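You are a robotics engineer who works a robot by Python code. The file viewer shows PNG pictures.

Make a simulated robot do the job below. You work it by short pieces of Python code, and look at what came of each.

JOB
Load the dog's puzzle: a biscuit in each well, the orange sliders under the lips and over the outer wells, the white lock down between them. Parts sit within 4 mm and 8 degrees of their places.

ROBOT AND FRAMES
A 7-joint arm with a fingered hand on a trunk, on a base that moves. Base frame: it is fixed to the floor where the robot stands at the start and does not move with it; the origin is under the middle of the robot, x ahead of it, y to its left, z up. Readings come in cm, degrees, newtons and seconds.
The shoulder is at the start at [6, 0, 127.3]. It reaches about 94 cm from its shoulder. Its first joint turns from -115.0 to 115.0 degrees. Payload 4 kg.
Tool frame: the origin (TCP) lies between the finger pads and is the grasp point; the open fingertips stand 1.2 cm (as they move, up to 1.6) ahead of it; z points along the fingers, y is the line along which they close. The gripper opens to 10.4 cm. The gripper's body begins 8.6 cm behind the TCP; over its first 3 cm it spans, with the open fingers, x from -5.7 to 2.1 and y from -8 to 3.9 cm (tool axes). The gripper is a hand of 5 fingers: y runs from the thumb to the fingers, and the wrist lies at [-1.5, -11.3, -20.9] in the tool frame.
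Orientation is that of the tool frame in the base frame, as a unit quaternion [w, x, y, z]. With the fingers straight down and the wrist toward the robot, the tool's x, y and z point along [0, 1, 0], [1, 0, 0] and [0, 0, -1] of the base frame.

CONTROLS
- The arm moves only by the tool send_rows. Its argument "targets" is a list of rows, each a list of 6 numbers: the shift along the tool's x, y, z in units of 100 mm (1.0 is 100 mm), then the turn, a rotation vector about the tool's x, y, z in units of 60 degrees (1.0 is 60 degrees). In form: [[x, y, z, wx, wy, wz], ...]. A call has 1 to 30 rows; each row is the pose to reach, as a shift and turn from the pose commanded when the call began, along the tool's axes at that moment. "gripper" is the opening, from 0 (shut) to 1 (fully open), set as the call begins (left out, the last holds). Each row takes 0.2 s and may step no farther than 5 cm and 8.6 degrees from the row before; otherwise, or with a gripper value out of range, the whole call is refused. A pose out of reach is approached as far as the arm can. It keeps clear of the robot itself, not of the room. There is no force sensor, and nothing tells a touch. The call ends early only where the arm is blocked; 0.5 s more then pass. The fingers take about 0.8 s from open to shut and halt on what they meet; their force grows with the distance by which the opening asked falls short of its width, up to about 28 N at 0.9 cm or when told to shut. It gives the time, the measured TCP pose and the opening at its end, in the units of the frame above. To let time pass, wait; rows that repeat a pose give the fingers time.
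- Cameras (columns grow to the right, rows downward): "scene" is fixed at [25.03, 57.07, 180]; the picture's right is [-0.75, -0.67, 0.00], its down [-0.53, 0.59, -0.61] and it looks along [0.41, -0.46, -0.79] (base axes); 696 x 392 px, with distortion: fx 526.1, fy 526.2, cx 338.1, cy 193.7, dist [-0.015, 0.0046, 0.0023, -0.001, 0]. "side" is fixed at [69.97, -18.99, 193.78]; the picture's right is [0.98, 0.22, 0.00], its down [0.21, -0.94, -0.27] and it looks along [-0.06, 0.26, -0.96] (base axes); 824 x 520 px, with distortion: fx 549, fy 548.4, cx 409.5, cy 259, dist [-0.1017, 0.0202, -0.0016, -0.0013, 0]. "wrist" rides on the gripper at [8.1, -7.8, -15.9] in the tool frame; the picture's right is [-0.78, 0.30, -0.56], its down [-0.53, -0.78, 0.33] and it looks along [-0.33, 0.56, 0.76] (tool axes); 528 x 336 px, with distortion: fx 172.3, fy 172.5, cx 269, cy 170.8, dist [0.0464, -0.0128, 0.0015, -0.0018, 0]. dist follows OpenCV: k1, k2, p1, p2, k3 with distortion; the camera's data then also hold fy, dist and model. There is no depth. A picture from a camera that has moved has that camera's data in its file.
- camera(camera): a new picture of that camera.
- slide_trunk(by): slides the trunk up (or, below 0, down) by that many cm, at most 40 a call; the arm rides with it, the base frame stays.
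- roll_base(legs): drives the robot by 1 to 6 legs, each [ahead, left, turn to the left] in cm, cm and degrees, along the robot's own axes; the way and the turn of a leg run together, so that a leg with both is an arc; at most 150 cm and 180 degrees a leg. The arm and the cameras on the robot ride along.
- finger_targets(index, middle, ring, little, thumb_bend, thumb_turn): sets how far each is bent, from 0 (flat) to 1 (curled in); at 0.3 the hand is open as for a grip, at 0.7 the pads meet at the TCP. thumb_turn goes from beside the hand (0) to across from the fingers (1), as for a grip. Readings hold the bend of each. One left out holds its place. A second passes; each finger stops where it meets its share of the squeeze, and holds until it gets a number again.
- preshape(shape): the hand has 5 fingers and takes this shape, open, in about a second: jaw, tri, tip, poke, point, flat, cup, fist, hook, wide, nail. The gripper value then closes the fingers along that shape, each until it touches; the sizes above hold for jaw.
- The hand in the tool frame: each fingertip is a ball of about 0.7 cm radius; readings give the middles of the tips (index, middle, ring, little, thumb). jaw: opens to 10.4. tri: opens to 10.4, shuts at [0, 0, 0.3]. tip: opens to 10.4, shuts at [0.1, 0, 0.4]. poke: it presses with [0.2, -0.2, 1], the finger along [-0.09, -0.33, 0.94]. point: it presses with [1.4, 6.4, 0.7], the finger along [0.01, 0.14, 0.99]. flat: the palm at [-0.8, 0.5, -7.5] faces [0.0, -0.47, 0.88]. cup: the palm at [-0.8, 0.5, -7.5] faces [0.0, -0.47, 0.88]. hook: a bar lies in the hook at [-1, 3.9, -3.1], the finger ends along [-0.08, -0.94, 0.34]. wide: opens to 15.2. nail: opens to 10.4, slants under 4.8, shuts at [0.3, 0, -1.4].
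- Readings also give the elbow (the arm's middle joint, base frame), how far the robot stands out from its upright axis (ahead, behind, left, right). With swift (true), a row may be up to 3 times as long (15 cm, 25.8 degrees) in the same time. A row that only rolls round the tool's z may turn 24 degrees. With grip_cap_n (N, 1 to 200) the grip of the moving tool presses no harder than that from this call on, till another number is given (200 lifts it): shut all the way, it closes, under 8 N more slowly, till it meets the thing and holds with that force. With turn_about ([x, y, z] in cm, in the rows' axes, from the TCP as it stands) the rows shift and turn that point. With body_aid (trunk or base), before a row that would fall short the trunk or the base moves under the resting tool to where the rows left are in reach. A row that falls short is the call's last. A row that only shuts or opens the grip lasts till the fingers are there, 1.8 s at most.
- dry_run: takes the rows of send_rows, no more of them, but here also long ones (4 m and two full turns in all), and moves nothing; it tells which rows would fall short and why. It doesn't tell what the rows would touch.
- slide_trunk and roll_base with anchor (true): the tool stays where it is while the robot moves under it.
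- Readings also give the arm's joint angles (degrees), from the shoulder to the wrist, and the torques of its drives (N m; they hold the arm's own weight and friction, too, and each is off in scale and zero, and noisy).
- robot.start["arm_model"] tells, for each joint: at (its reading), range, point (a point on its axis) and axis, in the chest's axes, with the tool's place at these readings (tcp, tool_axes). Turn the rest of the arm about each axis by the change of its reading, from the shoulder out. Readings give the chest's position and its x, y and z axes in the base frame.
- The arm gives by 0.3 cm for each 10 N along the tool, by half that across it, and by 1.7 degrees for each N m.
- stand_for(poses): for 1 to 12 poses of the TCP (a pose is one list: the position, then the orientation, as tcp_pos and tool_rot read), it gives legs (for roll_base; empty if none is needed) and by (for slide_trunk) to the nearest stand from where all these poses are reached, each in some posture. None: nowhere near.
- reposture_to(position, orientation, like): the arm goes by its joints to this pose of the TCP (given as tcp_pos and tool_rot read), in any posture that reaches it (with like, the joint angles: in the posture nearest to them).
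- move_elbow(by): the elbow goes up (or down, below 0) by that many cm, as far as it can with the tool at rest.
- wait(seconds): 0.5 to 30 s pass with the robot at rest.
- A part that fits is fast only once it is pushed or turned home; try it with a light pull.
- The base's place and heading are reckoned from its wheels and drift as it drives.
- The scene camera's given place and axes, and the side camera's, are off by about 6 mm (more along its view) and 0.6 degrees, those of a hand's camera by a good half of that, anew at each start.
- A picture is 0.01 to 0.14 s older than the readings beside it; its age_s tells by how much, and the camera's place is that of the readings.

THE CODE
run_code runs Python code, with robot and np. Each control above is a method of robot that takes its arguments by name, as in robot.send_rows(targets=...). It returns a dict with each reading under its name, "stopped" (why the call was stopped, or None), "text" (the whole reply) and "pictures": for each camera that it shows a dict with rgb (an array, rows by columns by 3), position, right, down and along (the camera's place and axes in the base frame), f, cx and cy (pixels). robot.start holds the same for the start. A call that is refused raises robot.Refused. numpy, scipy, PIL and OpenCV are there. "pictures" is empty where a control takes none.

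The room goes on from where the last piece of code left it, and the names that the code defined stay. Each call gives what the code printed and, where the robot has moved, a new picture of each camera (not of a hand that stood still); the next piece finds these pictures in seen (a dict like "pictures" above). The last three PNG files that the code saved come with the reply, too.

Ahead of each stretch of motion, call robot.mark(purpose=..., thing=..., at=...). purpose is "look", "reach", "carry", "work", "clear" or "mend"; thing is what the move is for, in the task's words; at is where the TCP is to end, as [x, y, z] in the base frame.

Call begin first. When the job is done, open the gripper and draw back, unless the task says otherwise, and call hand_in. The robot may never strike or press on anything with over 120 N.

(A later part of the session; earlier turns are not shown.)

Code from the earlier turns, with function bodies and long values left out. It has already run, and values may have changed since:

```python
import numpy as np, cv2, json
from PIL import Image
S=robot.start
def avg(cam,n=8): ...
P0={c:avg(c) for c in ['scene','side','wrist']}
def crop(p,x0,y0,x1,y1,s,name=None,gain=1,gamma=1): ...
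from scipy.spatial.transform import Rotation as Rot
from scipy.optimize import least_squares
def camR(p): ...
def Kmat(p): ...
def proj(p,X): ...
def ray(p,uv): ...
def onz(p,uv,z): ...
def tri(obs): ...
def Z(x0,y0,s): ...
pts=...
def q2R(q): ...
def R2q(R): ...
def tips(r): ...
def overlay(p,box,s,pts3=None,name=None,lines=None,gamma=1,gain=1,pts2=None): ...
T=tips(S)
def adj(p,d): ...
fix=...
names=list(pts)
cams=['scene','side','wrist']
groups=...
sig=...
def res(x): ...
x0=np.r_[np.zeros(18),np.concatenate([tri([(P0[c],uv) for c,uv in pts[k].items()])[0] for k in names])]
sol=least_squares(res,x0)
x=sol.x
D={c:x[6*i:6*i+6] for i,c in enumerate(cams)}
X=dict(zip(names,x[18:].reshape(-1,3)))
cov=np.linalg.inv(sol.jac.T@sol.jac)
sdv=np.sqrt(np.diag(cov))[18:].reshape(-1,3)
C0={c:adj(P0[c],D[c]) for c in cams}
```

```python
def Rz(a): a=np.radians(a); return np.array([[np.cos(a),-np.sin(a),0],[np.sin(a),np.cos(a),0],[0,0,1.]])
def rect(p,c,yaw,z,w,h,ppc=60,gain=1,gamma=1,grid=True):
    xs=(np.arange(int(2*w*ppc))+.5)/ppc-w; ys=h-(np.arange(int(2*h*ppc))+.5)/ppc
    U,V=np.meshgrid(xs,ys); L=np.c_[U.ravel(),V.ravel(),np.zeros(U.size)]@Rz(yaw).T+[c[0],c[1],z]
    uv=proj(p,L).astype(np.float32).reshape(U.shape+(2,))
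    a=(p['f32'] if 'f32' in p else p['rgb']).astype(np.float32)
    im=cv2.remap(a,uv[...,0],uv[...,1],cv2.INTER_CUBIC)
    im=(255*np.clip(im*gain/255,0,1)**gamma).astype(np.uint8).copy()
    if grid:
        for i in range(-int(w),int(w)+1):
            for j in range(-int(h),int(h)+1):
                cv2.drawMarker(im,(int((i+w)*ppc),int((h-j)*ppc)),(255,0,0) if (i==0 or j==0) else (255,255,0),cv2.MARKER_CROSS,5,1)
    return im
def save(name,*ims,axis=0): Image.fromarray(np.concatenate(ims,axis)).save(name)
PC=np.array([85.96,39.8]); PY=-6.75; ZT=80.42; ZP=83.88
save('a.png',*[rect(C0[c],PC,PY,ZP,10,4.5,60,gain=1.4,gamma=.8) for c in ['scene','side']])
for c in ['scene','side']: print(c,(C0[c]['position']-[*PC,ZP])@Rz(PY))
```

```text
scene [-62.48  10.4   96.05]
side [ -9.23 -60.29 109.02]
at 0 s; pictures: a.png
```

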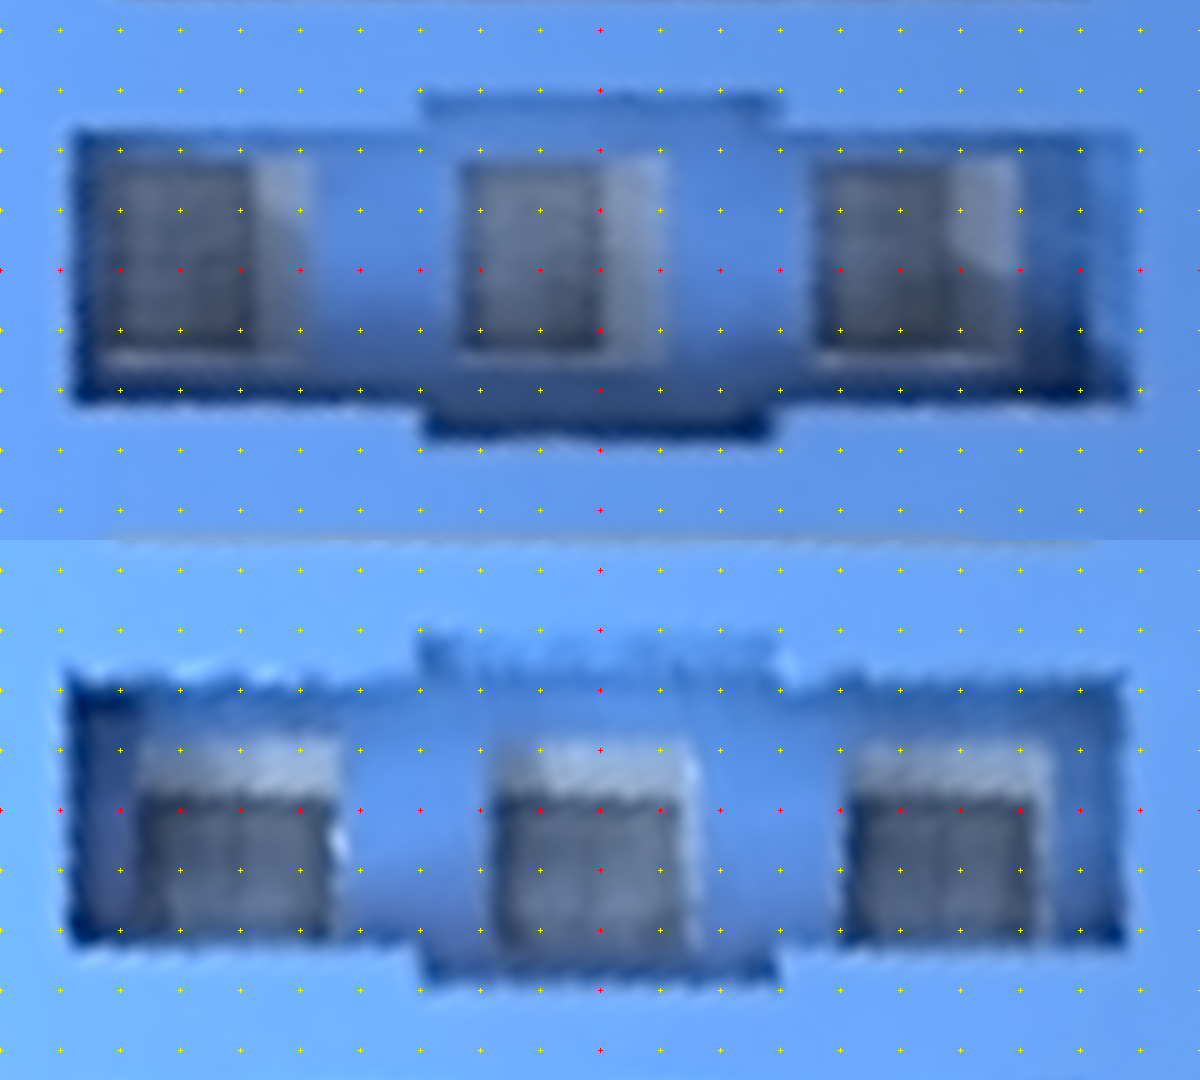

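```python
S1=np.array([77.31,12.45]); S2=np.array([56.24,-4.17]); LK=np.array([60.33,25.55])
def multi(c,yaw,z,w=4,ppc=50,cs=None,**k): return np.concatenate([rect(q,c,yaw,z,w,w,ppc,**k) for q in (cs or [C0[n] for n in cams])],1)
save('a.png',multi(S1,24,80.98),multi(S2,-26,80.98))
save('b.png',multi(LK,-20.3,81.68,gamma=2.5),multi(LK,-20.3,83.6,gamma=2.5))
save('c.png',*[multi(X[k][:2],0,81.35,w=2.5,ppc=70) for k in ['b1','b2','b3']])
for c in cams: print(c,(C0[c]['position']-[*LK,81.68])@Rz(-20.3),(C0[c]['position']-[*S1,80.98])@Rz(24),(C0[c]['position']-[*S2,80.98])@Rz(-26))
```

```text
scene [-44.08  17.72  98.25] [-29.36  62.35  98.95] [-54.98  41.76  98.95]
side [ 24.25 -38.51 111.22] [-19.73 -25.62 111.92] [ 18.6   -7.41 111.92]
wrist [-11.51 -47.56  41.69] [-51.64  -7.12  42.39] [-16.08 -19.96  42.39]
at 0 s; pictures: a.png, b.png, c.png
```

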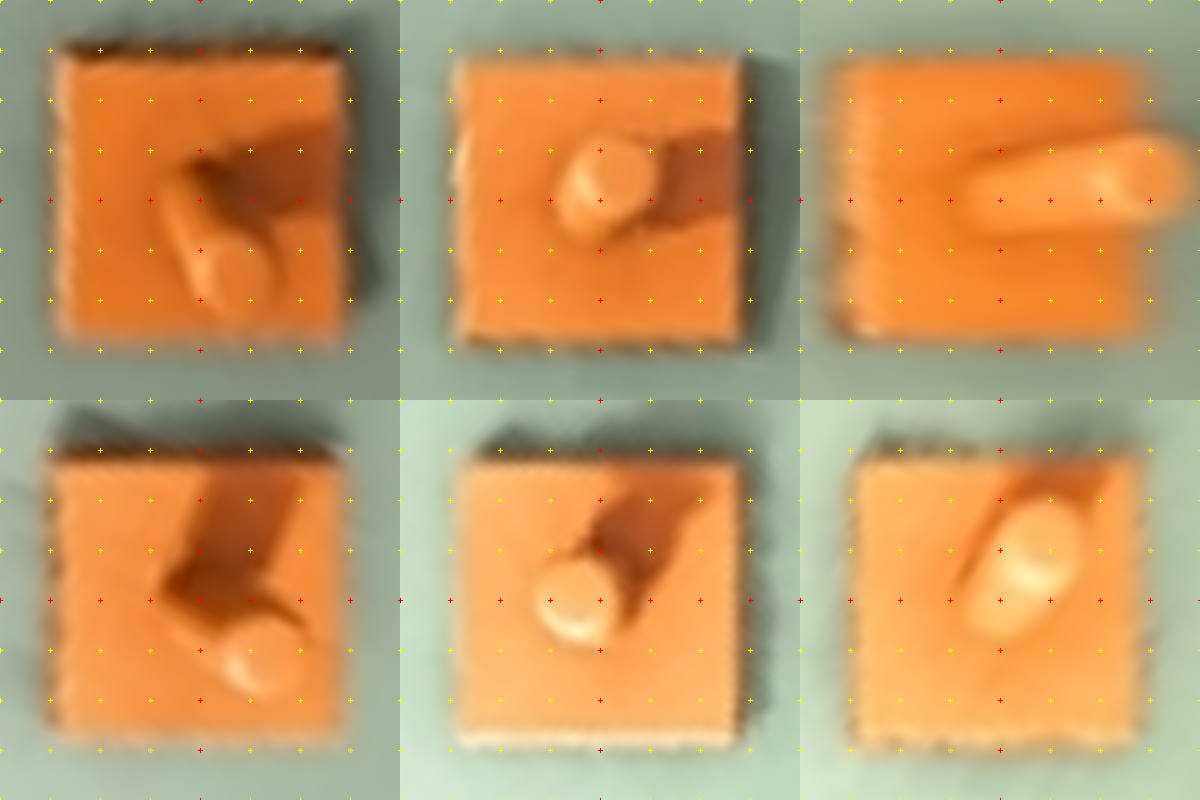

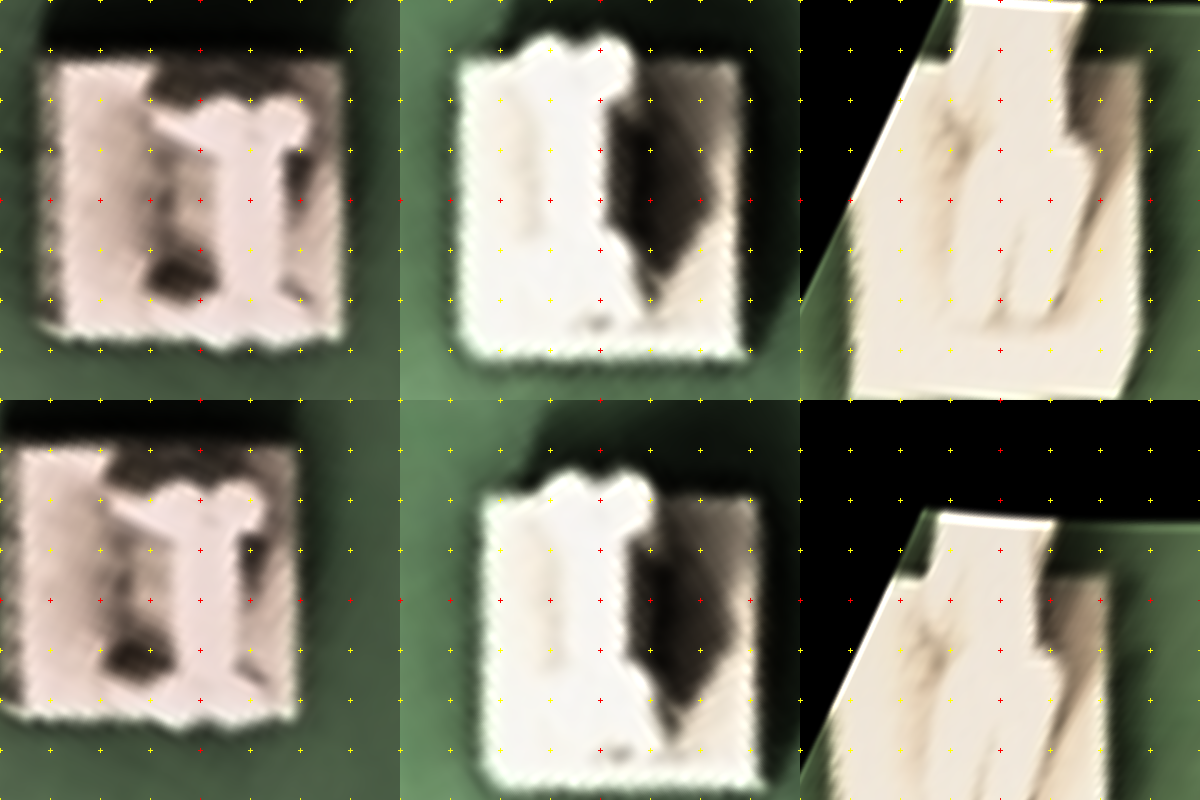

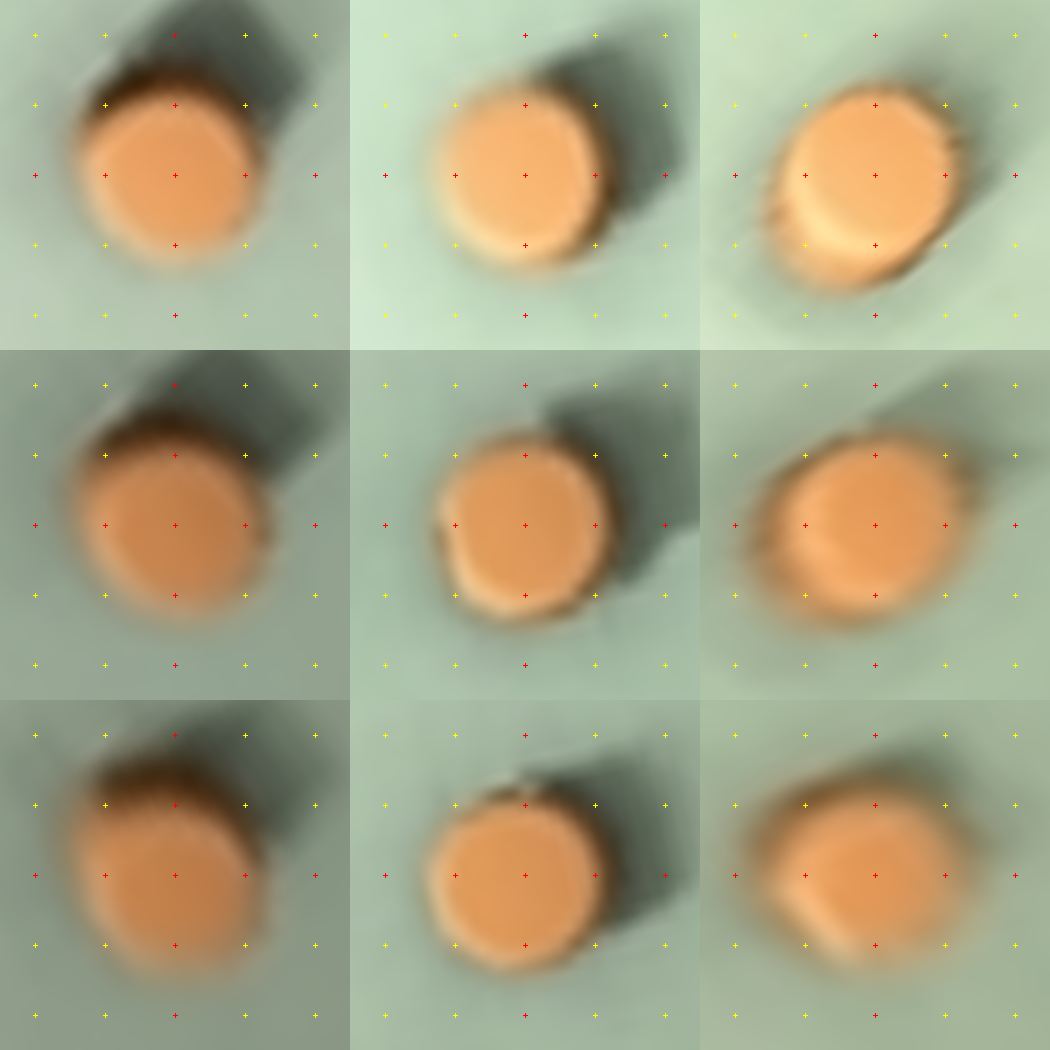

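```python
def Rtool(yaw):
    a=np.radians(yaw); y=np.array([np.cos(a),np.sin(a),0]); z=np.array([0,0,-1.]); return np.c_[np.cross(y,z),y,z]
print(R2q(Rtool(0)))
def pose7(p,yaw): return [float(v) for v in p]+R2q(Rtool(yaw))
ax=Rz(PY)[:,0][:2]
W={i:PC+ax*5.9*i for i in (-1,0,1)}
print(W)
poses=[pose7([*W[1],84.5],PY),pose7([*W[-1],84.5],PY),pose7([65.4,-25.4,82],-30),pose7([66.9,2,82],PY),pose7([*S1,83],24),pose7([*S2,83],-26),pose7([*LK,83.5],-20.3)]
r=robot.stand_for(poses=poses); print(r['text'])
r=robot.stand_for(poses=poses+[pose7([49.9,11.1,82],PY)]); print(r['text'])
def rowsfor(p0,R0,wps):
    out=[]
    for p,R in wps:
        out.append([float(v) for v in np.r_[R0.T@(np.array(p)-p0)/10,np.degrees(Rot.from_matrix(R0.T@R).as_rotvec())/60]])
    return out
p0=np.array(S['tcp_pos']);R0=q2R(S['tool_rot'])
r=robot.dry_run(targets=rowsfor(p0,R0,[([49.9,11.1,90],Rtool(PY)),([49.9,11.1,81.5],Rtool(PY))])); print(r['text'])
# floor view of base and legs
save('a.png',*[rect(C0[c],(25,15),0,0,60,60,5,grid=False,gamma=.7) for c in ['scene','side']],axis=1)
print(onz(C0['scene'],(459,364),0), onz(C0['side'],(200,270),20),onz(C0['side'],(188,318),20))
```

```text
[0.0, 0.7071067811865475, 0.7071067811865475, 0.0]
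{-1: array([80.1 , 40.49]), 0: array([85.96, 39.8 ]), 1: array([91.82, 39.11])}
legs: [[30.0, 15.0, 0.0]]
by: 0.0
legs: [[30.0, 22.5, 0.0]]
by: 0.0
every row is in reach
fingertips at the last pose, as now bent (base frame): [[55.6, 11.0, 81.2], [55.5, 9.3, 81.1], [55.3, 7.6, 81.5], [54.9, 6.2, 83.4], [43.9, 11.8, 81.3]]
[[ 37.07 -17.24   0.  ]] [[-6.89  8.45 20.  ]] [[-5.8  -7.69 20.  ]]
at 0 s; pictures: scene, wrist, side, a.png
```

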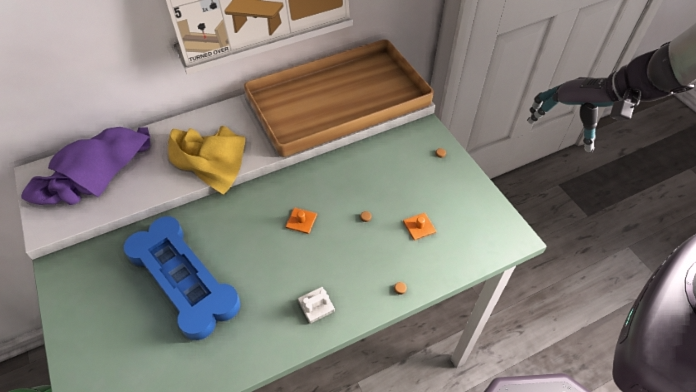

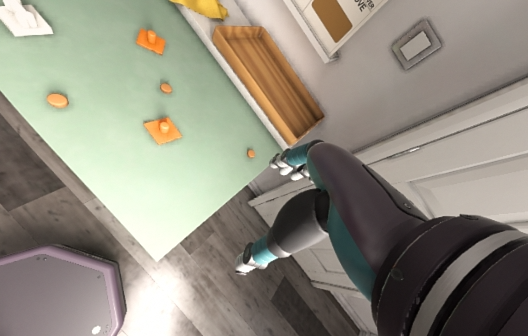

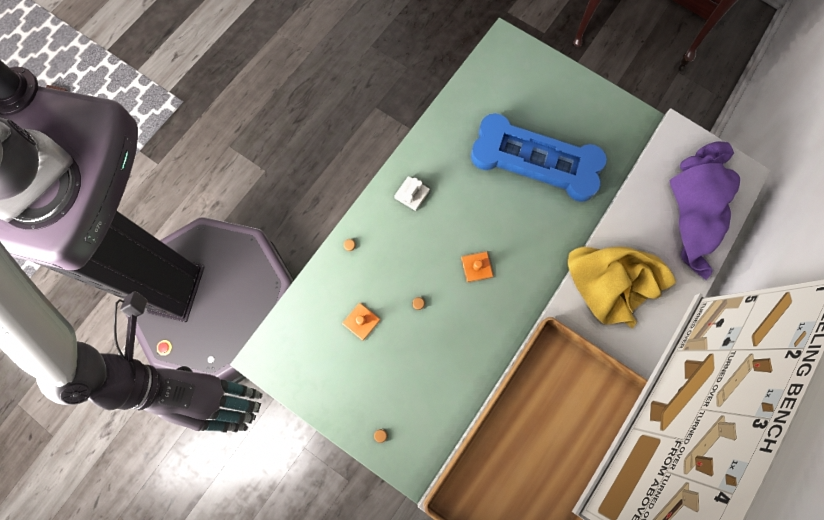

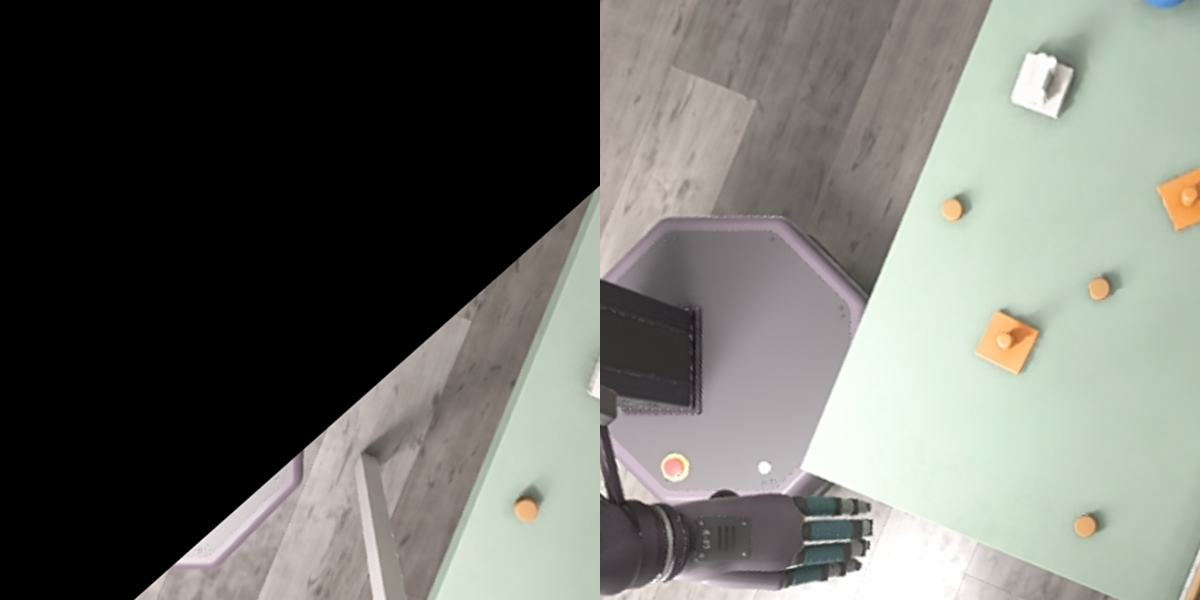

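```python
AM=S['arm_model']; q0=np.array(AM['at']); AP=np.array(AM['point']); AA=np.array(AM['axis']); AA/=np.linalg.norm(AA,axis=1,keepdims=True); RG=np.array(AM['range'])
def fk(q):
    R=np.eye(3);t=np.zeros(3);J=[]
    for i in range(7):
        J.append(R@AP[i]+t)
        Ri=Rot.from_rotvec(AA[i]*np.radians(q[i]-q0[i])).as_matrix()
        t=R@(AP[i]-Ri@AP[i])+t; R=R@Ri
    return R@np.array(AM['tcp'])+t, R@np.array(AM['tool_axes']).T, np.array(J)
def ik(p,R,chest,qs=None):
    qs=q0 if qs is None else qs
    def f(q):
        a,b,J=fk(q); return np.r_[a+chest-p,20*Rot.from_matrix(b.T@R).as_rotvec(),(q-qs)*0.002]
    s=least_squares(f,qs,bounds=(RG[:,0],RG[:,1])); return s.x,np.linalg.norm(s.fun[:6]),fk(s.x)[2][3]+chest
tg={'far':([*W[1],84],PY),'near':([*W[-1],84],PY),'b1':([49.9,11.1,82],PY),'b2':([66.9,2,82],PY),'b3':([65.4,-25.4,82],-30),'s1':([*S1,83],24),'s2':([*S2,83],-26),'lk':([*LK,83.5],-20.3)}
for st in [(0,0),(20,20),(24,20),(27,22)]:
    print(st)
    for k,(p,y) in tg.items():
        q,e,el=ik(np.array(p),Rtool(y),np.array([st[0]+.19,st[1]-.11,127.33]))
        print('  ',k,q.round(0),round(e,2),el.round(0))
```

```text
(0, 0)
   far [-26. 108.  15.   2. -54.  24.  61.] 13.7 [ 36.  15. 117.]
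   near [-32. 108.  18.   2. -54.  35.  62.] 6.06 [ 34.  17. 117.]
   b1 [-48.  80. -30. 106.   0. -28.  55.] 0.0 [ 29.  26. 133.]
   b2 [-20.  82. -26.  76. -35. -14.  68.] 0.0 [ 39.  12. 132.]
   b3 [ 11.  84. -20.  67. -51.  -9.  76.] 0.0 [ 40.  -7. 131.]
   s1 [  8.  98.  45.  38. -55.  20.  -2.] 0.01 [ 40.  -5. 123.]
   s2 [-30.  81. -35.  98. -13. -21.  70.] 0.0 [ 36.  17. 133.]
   lk [-40.  78. -10.  73. -67.  23. 122.] 0.0 [ 32.  22. 134.]
(20, 20)
   far [-20.  83.  -1.  56. -66.  16.  87.] 0.0 [ 59.  32. 131.]
   near [-50.  81. -34.  83. -33.  -6.  92.] 0.0 [ 48.  46. 133.]
   b1 [ 13.  85. -13. 131. -16. -75.   6.] 0.0 [ 60.  12. 131.]
   b2 [ 12.  76. -20. 106. -32. -45.  28.] 0.0 [ 59.  13. 136.]
   b3 [ 44.  80. -16.  75. -62. -26.  56.] 0.0 [ 51.  -4. 133.]
   s1 [ 11.  74.  -9.  90. -62. -33.  32.] 0.0 [ 59.  14. 137.]
   s2 [ 21.  76. -23. 117. -23. -54.  27.] 0.0 [ 58.   8. 136.]
   lk [-45.  77. -21. 123.  20. -38.  46.] 0.0 [ 50.  44. 136.]
(24, 20)
   far [-31.  80. -17.  67. -64.   6. 101.] 0.0 [ 60.  38. 133.]
   near [-57.  81. -37.  91. -24. -10.  87.] 0.0 [ 49.  49. 133.]
   b1 [ 21.  89. -12. 134. -19. -82.  -1.] 0.0 [ 63.   7. 128.]
   b2 [ 15.  76. -20. 111. -30. -50.  23.] 0.0 [ 63.  11. 136.]
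   b3 [ 46.  79. -18.  80. -58. -31.  50.] 0.0 [ 54.  -5. 134.]
   s1 [ 10.  73. -11.  97. -56. -38.  25.] 0.0 [ 63.  14. 138.]
   s2 [ 27.  77. -22. 121. -24. -59.  22.] 0.0 [ 61.   5. 135.]
   lk [-37.  75. -10. 128.  28. -48.  33.] 0.0 [ 57.  40. 136.]
(27, 22)
   far [-39.  81. -30.  76. -42.  -4.  91.] 0.0 [ 60.  44. 133.]
   near [-59.  81. -37.  98. -15. -15.  80.] 0.0 [ 51.  52. 133.]
   b1 [ 31.  91. -15. 134. -27. -84.  -7.] 0.0 [ 63.   4. 127.]
   b2 [ 21.  76. -20. 113. -34. -53.  19.] 0.0 [ 65.  10. 136.]
   b3 [ 51.  79. -18.  79. -62. -32.  50.] 0.0 [ 55.  -5. 134.]
   s1 [ 13.  72. -12. 101. -56. -41.  20.] 0.0 [ 66.  14. 138.]
   s2 [ 34.  78. -23. 121. -29. -61.  19.] 0.0 [ 61.   3. 135.]
   lk [-27.  78.  -4. 132.  26. -58.  28.] 0.0 [ 63.  38. 135.]
at 0 s; pictures: none, as the robot has not moved
```

```python
robot.mark(purpose='reach',thing='first biscuit',at=[66.9,2.0,82.0])
r=robot.roll_base(legs=[[22,20,0]]); print(r['text'])
R1=r
```

```text
clock: 2.4
tcp_pos: [63.06, -3.0, 107.16]
tool_rot: [0.0, 0.707, 0.708, 0.0]
finger_gap: 10.36
shape: jaw
bend: [0.3, 0.3, 0.3, 0.3, 0.3, 0.97]
fingertips: [[0.65, 5.79, 0.3], [-1.07, 5.9, 0.42], [-2.76, 5.86, 0.03], [-4.27, 5.76, -1.9], [0.03, -5.92, 0.17]]
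joint angles: [29.7, 28.8, -19.3, 122.3, -90.9, -34.1, 55.6]
joint torques: [0.65, -11.89, -1.02, -2.76, 0.32, -0.24, -0.19]
elbow: [42.86, 12.0, 157.99]
trunk travel left (down, up): [-85.3, 13.7]
robot x, y, heading: [22.59, 20.35, -0.1]
stands out: [48.3, 27.6, 27.6, 30.5]
chest position: [22.56, 20.06, 127.33]
chest axes: [[1.0, 0.0014, -0.0012], [-0.0014, 1.0, 0.0], [0.0012, 0.0, 1.0]]
at 2 s; pictures: scene, wrist, side
```

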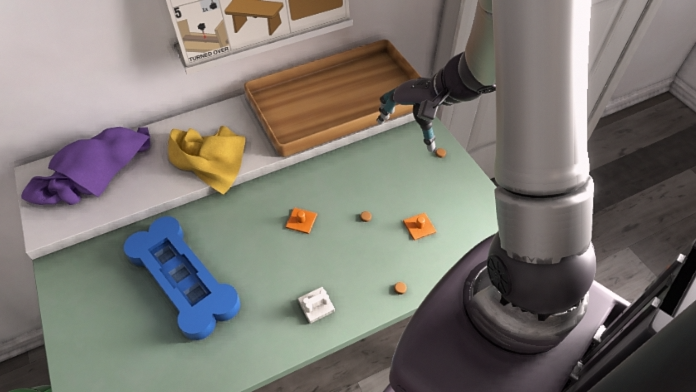

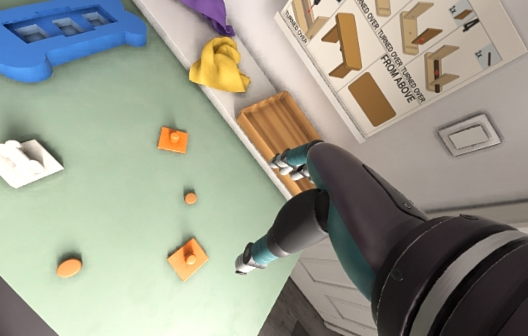

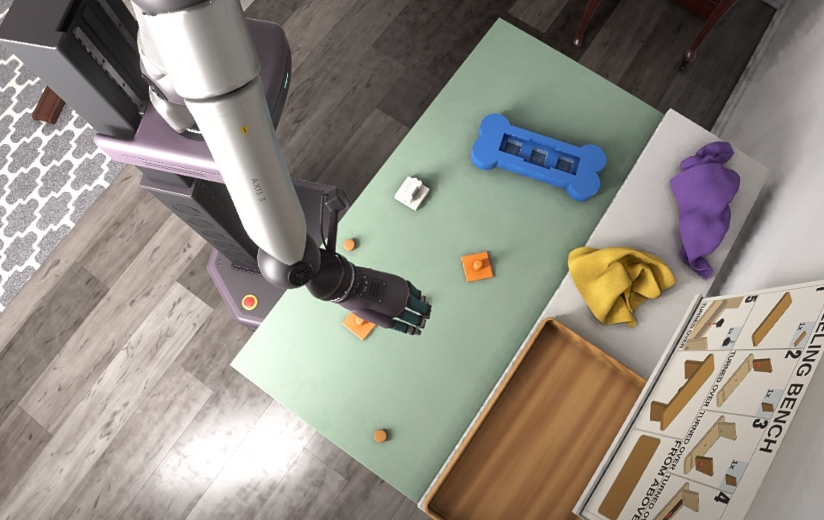

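```python
P1={c:avg(c) for c in cams}
print({a:b for a,b in P1['wrist'].items() if a not in('rgb','f32')}, P1['wrist']['sd'])
W1=adj(P1['wrist'],D['wrist'])
allX=np.array([X[k] for k in names if k not in('b3','tc')])
overlay(W1,(0,0,230,130),6,allX,'a.png')
overlay(W1,(0,115,230,295),5,allX,'b.png',gamma=1.3)
T1=tips(R1)
a=overlay(adj(P1['scene'],D['scene']),(365,80,455,160),8,T1,gamma=.7)
b=overlay(adj(P1['side'],D['side']),(360,265,450,345),8,T1,gamma=.7)
save('c.png',a,b,axis=1)
```

```text
{'position': array([ 55.21,   5.27, 123.1 ]), 'right': array([ 0.3 , -0.78,  0.55]), 'down': array([-0.78, -0.54, -0.33]), 'along': array([ 0.55, -0.33, -0.76]), 'f': 172.3, 'cx': 269.0, 'cy': 170.8, 'fy': 172.5, 'dist': array([ 0.05, -0.01,  0.  , -0.  ,  0.  ]), 'model': 'radial', 'age_s': 0.1, 'sd': np.float64(6.95247997687522)} 6.95247997687522
at 2 s; pictures: a.png, b.png, c.png
```

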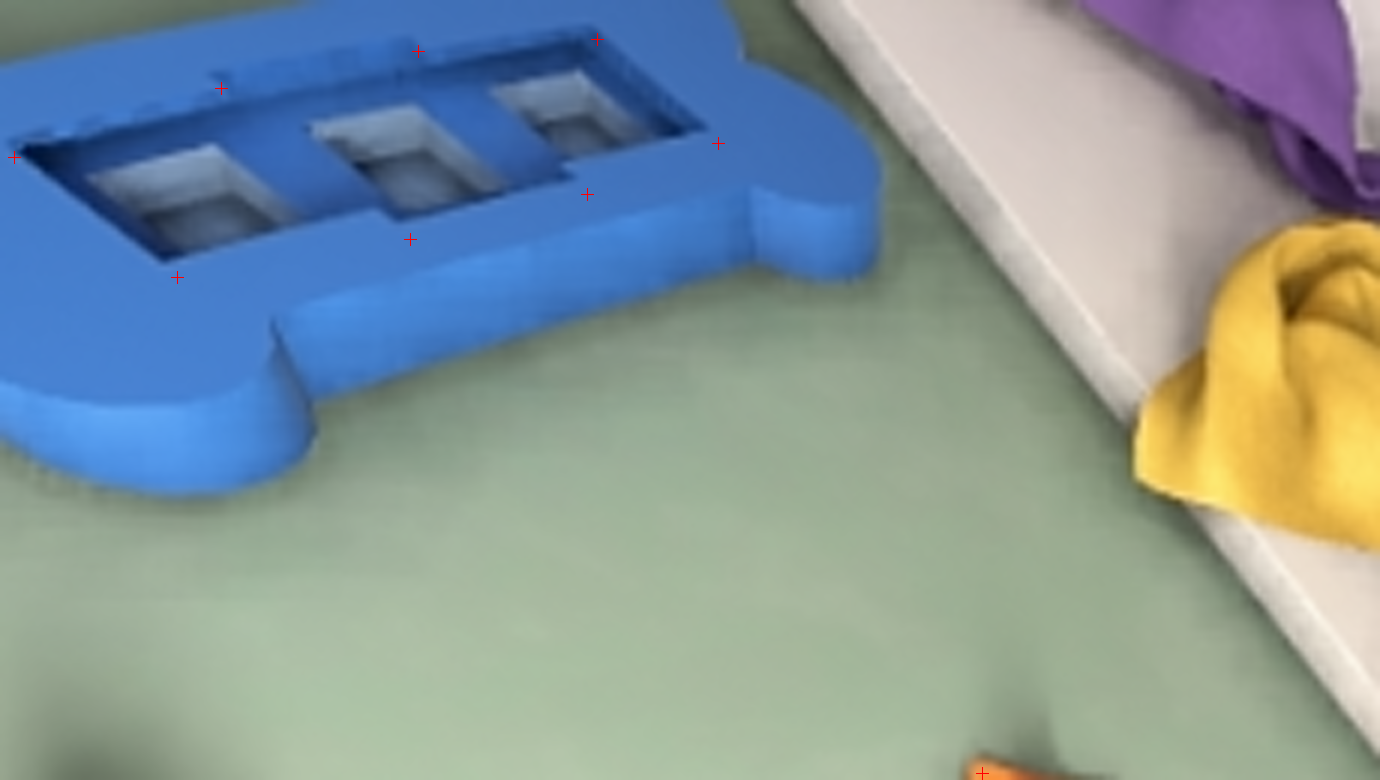

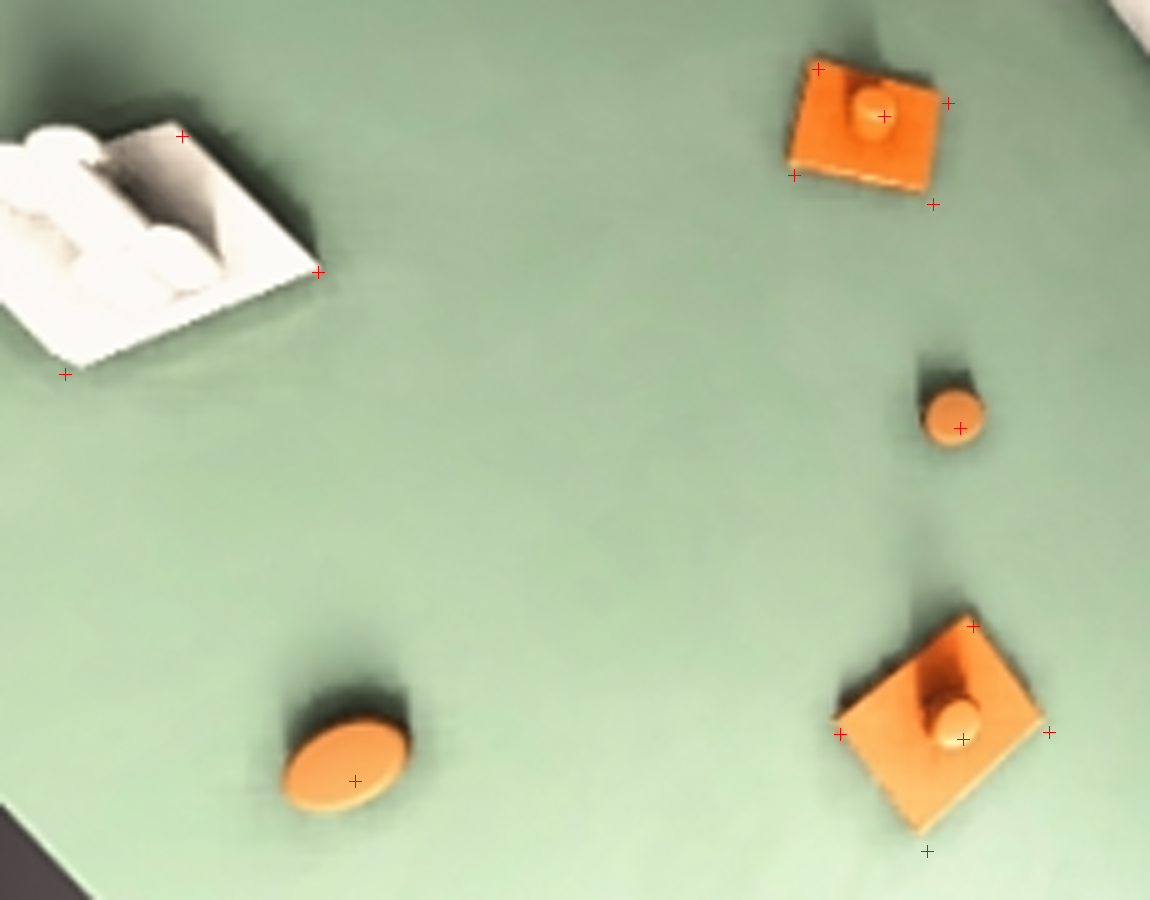

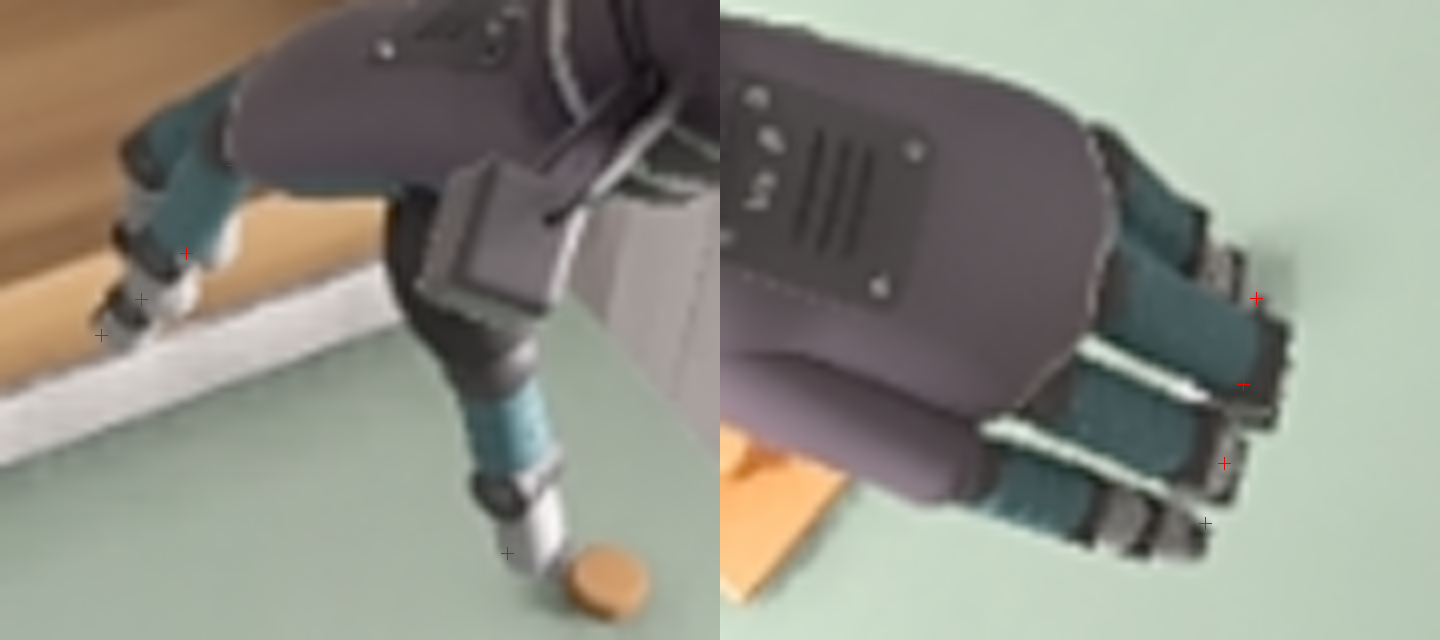

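```python
za=Z(0,0,6); zb=Z(0,115,5)
for k,uv in {'c_nl':za(10,143),'c_nr':za(166,262),'c_fr':za(709,128),'c_fl':za(593,25),'g_nl':za(212,72),'g_nr':za(398,222),'g_fr':za(577,177),'g_fl':za(411,37),
 's1b':zb(811,55),'s1c':zb(941,92),'s1d':zb(927,192),'s1a':zb(787,161),'k1':zb(876,104),'b2':zb(954,417),'b1':zb(345,766),
 's2a':zb(833,719),'s2b':zb(969,612),'s2c':zb(1046,716),'s2d':zb(920,834),'k2':zb(956,724),'lb':zb(174,122),'lc':zb(320,267)}.items(): pts[k]['w1']=uv
VW={'w1':P1['wrist']}   # wrist views after the drive
def drift(p,g):
    R=Rz(g[2]); c=np.array([22.,20,0]); q=dict(p)
    q['position']=R@(np.array(p['position'])-c)+c+[g[0],g[1],0]
    for k in('right','down','along'): q[k]=R@np.array(p[k])
    return q
fix0=list(fix); fix1=[('scene',Z(365,80,8)(120,325),T1[0],1.5),('scene',Z(365,80,8)(535,543),T1[4],1.5)]
def camsof(x):
    g=x[18:21]; C={c:drift(adj(P0[c],x[6*i:6*i+6]),g) for i,c in enumerate(cams)}
    for j,(k,p) in enumerate(VW.items()): C[k]=adj(adj(p,x[12:18]),x[21+6*j:27+6*j])
    return C
def res(x):
    n0=21+6*len(VW); C=camsof(x); X=dict(zip(names,x[n0:].reshape(-1,3))); r=[]
    for i,c in enumerate(cams): r+=list(x[6*i:6*i+6]/sig[c])
    r+=list(x[18:21]/[1,1,1])
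    for j in range(len(VW)): r+=list(x[21+6*j:27+6*j]/([.04]*3+[np.radians(.08)]*3))
    for k in names:
        for c,uv in pts[k].items(): r+=list((proj(C[c],X[k])[0]-uv)/.35)
    for c,uv,Y,s in fix0: r+=list((proj(adj(P0[c],x[6*cams.index(c):6*cams.index(c)+6]),Y)[0]-uv)/s)
    for c,uv,Y,s in fix1: r+=list((proj(C[c],Y)[0]-uv)/s)
    for g in groups:
        z=np.array([X[k][2] for k in g]); r+=list((z-z.mean())/.02)
    r.append((X['s1a'][2]-X['tc'][2]-.5)/.2)
    return np.array(r)
def solve(verbose=True):
    global X,D,CC,xs
    x0=np.r_[np.concatenate([D[c] for c in cams]),np.zeros(3+6*len(VW)),np.concatenate([X[k] for k in names])]
    sol=least_squares(res,x0,loss='soft_l1',f_scale=2); xs=x=sol.x; n0=21+6*len(VW)
    D={c:x[6*i:6*i+6] for i,c in enumerate(cams)}; X=dict(zip(names,x[n0:].reshape(-1,3))); CC=camsof(x)
    print(sol.cost,len(sol.fun)-len(x),'drift',x[18:21])
    for c in cams: print(c,D[c][:3],np.degrees(D[c][3:]))
    sdv=np.sqrt(np.diag(np.linalg.inv(sol.jac.T@sol.jac)))[n0:].reshape(-1,3)
    if verbose:
        for k,s in zip(names,sdv): print(k,X[k],s,np.array([proj(CC[c],X[k])[0]-uv for c,uv in pts[k].items()]).ravel().round(1))
    for g in (['s1a','s1b','s1c','s1d'],['s2a','s2b','s2c','s2d'],['la','lb','lc','ld'],['c_nl','c_nr','c_fr','c_fl'],['g_nl','g_nr','g_fr','g_fl']):
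        A=np.array([X[k] for k in g]); e=np.roll(A,-1,0)-A
        print(g[0],A.mean(0),np.linalg.norm(e,axis=1),np.degrees(np.arctan2(e[:,1],e[:,0])))
solve()
```

```text
44.43336925251438 144 drift [0.25 0.39 0.11]
scene [-0.35  0.29 -0.15] [-0.43 -0.24  0.18]
side [-0.35  0.09  0.87] [-0.43  0.16  0.19]
wrist [ 0.46 -0.16  0.09] [-0.   -0.19 -0.18]
b1 [50.16 11.6  81.24] [0.15 0.16 0.27] [-0.3 -0.   0.1 -0.  -0.4  0.2  0.2 -0.3]
b2 [67.2   2.5  81.24] [0.14 0.14 0.27] [-0.1 -0.1 -0.   0.1  0.1  0.   0.1 -0.1]
k1 [77.58 12.92 83.17] [0.18 0.16 0.26] [ 0.1 -0.4  0.2  0.2  0.3  0.1  0.1 -0. ]
k2 [56.47 -3.73 83.17] [0.13 0.15 0.26] [-0.1 -0.2  0.   0.3  0.4 -0.1  0.1  0. ]
s1a [73.89 14.4  80.85] [0.17 0.16 0.27] [ 0.  -0.2  0.1 -0.   0.2 -0.5  0.   0.4]
s1b [79.14 16.71 80.86] [0.19 0.17 0.27] [ 0.1  0.3 -0.1  0.1 -0.2 -0.5  0.1  0.4]
s1c [81.4  11.58 80.86] [0.2  0.16 0.27] [ 0.1  0.2 -0.2  0.2 -0.3  0.4  0.1  0.1]
s1d [76.19  9.21 80.86] [0.17 0.15 0.27] [-0.1  0.  -0.2 -0.1 -0.2  0.1  0.   0. ]
s2a [55.28  0.07 80.85] [0.13 0.15 0.27] [-0.5 -0.2 -0.5 -0.4 -0.   0.2  0.1 -0. ]
s2b [60.35 -2.41 80.86] [0.13 0.15 0.27] [ 0.3 -0.4  0.1 -0.2  0.2  0.4 -0.2  0.1]
s2c [57.89 -7.47 80.86] [0.13 0.16 0.27] [ 0.4  0.3 -0.   0.2  0.2  0.  -0.4  0.2]
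s2d [52.83 -5.04 80.85] [0.13 0.16 0.27] [-0.1 -0.  -0.1 -0.3 -0.2 -0.4  0.1  0.2]
la [58.93 29.67 81.45] [0.18 0.2  0.28] [-0.3  0.2 -0.4  0. ]
lb [64.27 27.76 81.45] [0.18 0.19 0.28] [-0.1 -0.  -0.   0.3  0.1 -0. ]
lc [62.3  22.23 81.44] [0.17 0.17 0.28] [-0.2  0.5  0.6 -0.5 -0.5 -1.4]
ld [57.03 24.39 81.46] [0.17 0.19 0.28] [-0.   0.4 -0.2  0.3]
c_nl [77.79 43.62 83.72] [0.24 0.26 0.27] [ 0.2  0.2  0.2 -0.1 -0.2 -0.1]
c_nr [77.29 39.13 83.72] [0.23 0.24 0.27] [ 0.  -0.   0.1  0.2  0.1 -0.1]
c_fl [95.3  41.56 83.72] [0.3  0.28 0.28] [ 0.2  0.1  0.1 -0.3 -0.4  0. ]
c_fr [94.78 37.07 83.72] [0.29 0.26 0.27] [ 0.1  0.1  0.   0.2 -0.   0.1]
g_nl [83.72 43.6  83.72] [0.26 0.27 0.27] [ 0.3 -0.1  0.1  0.1  0.   0.1]
g_nr [82.98 37.82 83.72] [0.24 0.24 0.27] [ 0.1 -0.1  0.   0.3  0.1  0.1]
g_fl [89.62 42.88 83.72] [0.28 0.27 0.28] [-0.2  0.1 -0.2 -0.3 -0.1 -0. ]
g_fr [88.87 37.13 83.72] [0.26 0.25 0.27] [-0.2 -0.3 -0.2 -0.3  0.   0.2]
b3 [ 65.77 -24.95  81.24] [0.17 0.21 0.27] [ 0.1 -0.4  0.1 -0.1  0.4  0.3]
tc [ 32.29 -18.47  80.35] [0.2  0.23 0.29] [ 0.1  0.1  0.3  0.  -0.1 -0.1]
s1a [77.65 12.97 80.86] [5.73 5.6  5.73 5.68] [  23.75  -66.2  -155.49  113.87]
s2a [56.59 -3.71 80.85] [5.64 5.62 5.61 5.66] [ -26.09 -115.9   154.29   64.42]
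la [60.63 26.01 81.45] [5.66 5.87 5.7  5.61] [ -19.62 -109.57  157.72   70.13]
c_nl [86.29 40.34 83.72] [ 4.53 17.61  4.52 17.63] [-96.38  -6.71  83.34 173.28]
g_nl [86.3  40.36 83.72] [5.83 5.93 5.79 5.94] [-97.26  -6.62  82.57 172.97]
at 2 s; pictures: none, as the robot has not moved
```

```python
from scipy.spatial.transform import Slerp
from scipy.ndimage import gaussian_filter1d
class St: pass
st=St(); st.p=np.array(R1['tcp_pos'],float); st.R=q2R(R1['tool_rot']); st.r=R1; LOG=[]
def yawof(R): return np.degrees(np.arctan2(R[1,1],R[0,1]))
def show(r):
    R=q2R(r['tool_rot'])
    print('t',r['clock'],'stopped',r['stopped'],'tcp',r['tcp_pos'],'yaw %.2f'%yawof(R),'tilt',np.degrees(R[:2,2]),'err',np.array(r['tcp_pos'])-st.p,'gap',r['finger_gap'],'bend',r['bend'])
    print(' tips',r['fingertips'],'\n q',r['joint angles'],'tau',r['joint torques'],'chest',r['chest position'],'elbow',r['elbow'])
def plan(wps,v=4.5,w=7.5,acc=1.6,vend=0.5,rnd=2.0):
    """wps: list of (pos,yaw or R); rounded corners, eased ends. returns poses, one a row"""
    Ps=[st.p]+[np.array(p,float) for p,_ in wps]; Rs=[st.R]+[Rtool(y) if np.isscalar(y) else y for _,y in wps]
    s=[0]
    for i in range(1,len(Ps)):
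        a=np.degrees(Rot.from_matrix(Rs[i-1].T@Rs[i]).magnitude())
        s.append(s[-1]+max(np.linalg.norm(Ps[i]-Ps[i-1]),a*v/w,1e-3))
    s=np.array(s); L=s[-1]; n=max(int(L/0.05),20); u=np.linspace(0,L,n)
    P=np.array([np.interp(u,s,np.array(Ps)[:,k]) for k in range(3)]).T
    if len(Ps)>2 and rnd>0:
        pad=n-1; Pp=np.r_[2*P[0]-P[pad:0:-1],P,2*P[-1]-P[-2::-1]]
        P=gaussian_filter1d(Pp,rnd/2/(L/n),axis=0)[pad:pad+n]
    sl=Slerp(s,Rot.from_matrix(np.array(Rs)))
    vel=np.minimum(v,np.minimum(np.sqrt(.5**2+2*acc*u),np.sqrt(vend**2+2*acc*.6*(L-u))))
    t=np.r_[0,np.cumsum(np.diff(u)/((vel[1:]+vel[:-1])/2))]; N=max(1,int(np.ceil(t[-1])))
    us=np.interp(np.arange(1,N+1)*t[-1]/N,t,u); us[-1]=L
    out=[(np.array([np.interp(a,u,P[:,k]) for k in range(3)]),sl(min(a,L)).as_matrix()) for a in us]
    out[-1]=(Ps[-1],Rs[-1]); return out
def send(poses,**k):
    assert len(poses)<=30,len(poses)
    r=robot.send_rows(targets=rowsfor(st.p,st.R,poses),**k)
    st.p,st.R=np.array(poses[-1][0],float),poses[-1][1]; st.r=r; LOG.append((st.p,st.R,{a:b for a,b in r.items() if a!='pictures'})); show(r); return r
def go(wps,gripper=None,cap=None,**k):
    kw={}
    if gripper is not None: kw['gripper']=float(gripper)
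    if cap is not None: kw['grip_cap_n']=cap
    return send(plan(wps,**k),**kw)
r=robot.preshape(shape='tri'); show(r)
B2=X['b2'].copy()
r=go([([B2[0],B2[1]+.2,89],PY),([B2[0],B2[1]+.2,85.5],PY)],gripper=0.40)
```

```text
t 3.3 stopped None tcp [63.04, -3.0, 107.18] yaw 0.08 tilt [0. 0.] err [-0.02  0.    0.02] gap 10.21 bend [0.31, 0.3, 0.94, 0.93, 0.3, 0.97]
 tips [[0.85, 5.83, 0.29], [-0.91, 5.88, 0.43], [-2.43, -0.75, -5.32], [-3.74, -0.95, -5.56], [0.03, -5.92, 0.17]] 
 q [29.8, 28.7, -19.3, 122.3, -90.8, -34.1, 55.6] tau [0.36, -12.43, -1.59, -2.92, 0.34, -0.35, -0.18] chest [22.56, 20.06, 127.33] elbow [42.86, 12.0, 157.99]
t 6.2 stopped None tcp [67.0, 2.86, 85.4] yaw -6.65 tilt [-0.23  0.26] err [-0.2   0.16 -0.1 ] gap 4.05 bend [0.54, 0.54, 0.95, 0.96, 0.55, 1.0]
 tips [[0.89, 2.79, 0.41], [-0.95, 2.78, 0.34], [-2.49, -0.73, -5.48], [-3.6, -0.79, -6.12], [-0.05, -2.93, 0.29]] 
 q [18.0, 68.1, -14.9, 113.4, -32.0, -43.4, 19.4] tau [0.79, -16.28, -1.91, 0.65, 0.11, -0.73, -0.17] chest [22.65, 20.11, 127.34] elbow [59.27, 10.32, 140.7]
at 6 s; pictures: scene, wrist, side
```

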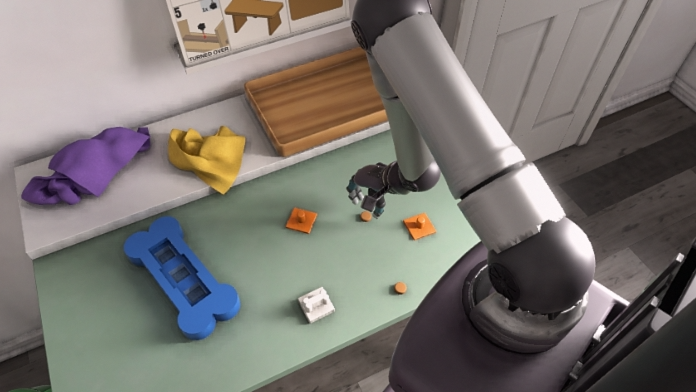

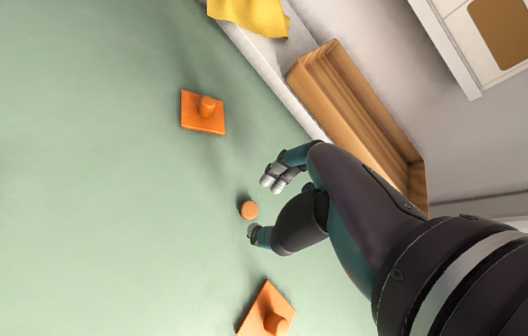

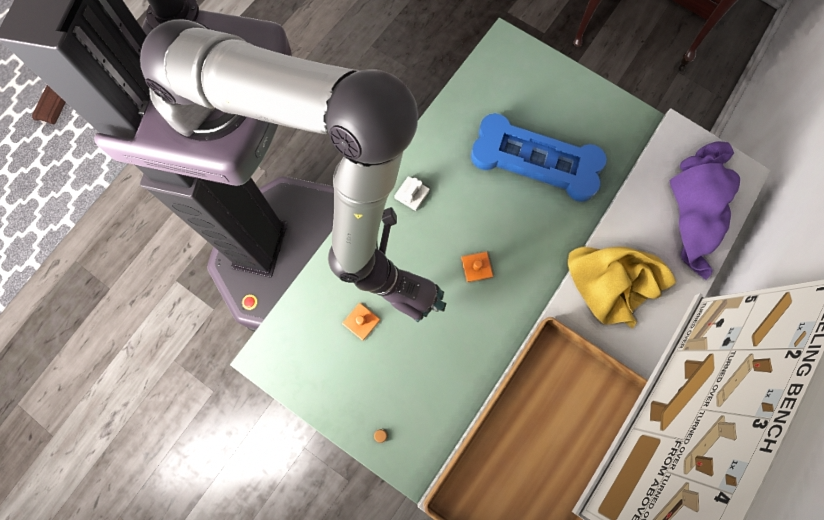

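```python
P2=avg('wrist'); R2=st.r
W2=adj(P2,D['wrist'])
allX=np.array([X[k] for k in ['b2','k1','k2','s1a','s1b','s1c','s1d','s2a','s2b','s2c','s2d']])
overlay(W2,(170,80,240,145),14,allX,'a.png')
overlay(W2,(225,150,315,255),11,np.r_[allX,tips(R2)],'b.png',gamma=.8)
overlay(W2,(225,270,305,336),12,allX,'c.png')
print(tips(R2))
```

```text
[[69.87  3.42 84.98]
 [69.65  1.6  85.04]
 [66.01  0.45 90.87]
 [65.82 -0.65 91.51]
 [64.08  3.15 85.12]]
at 6 s; pictures: a.png, b.png, c.png
```

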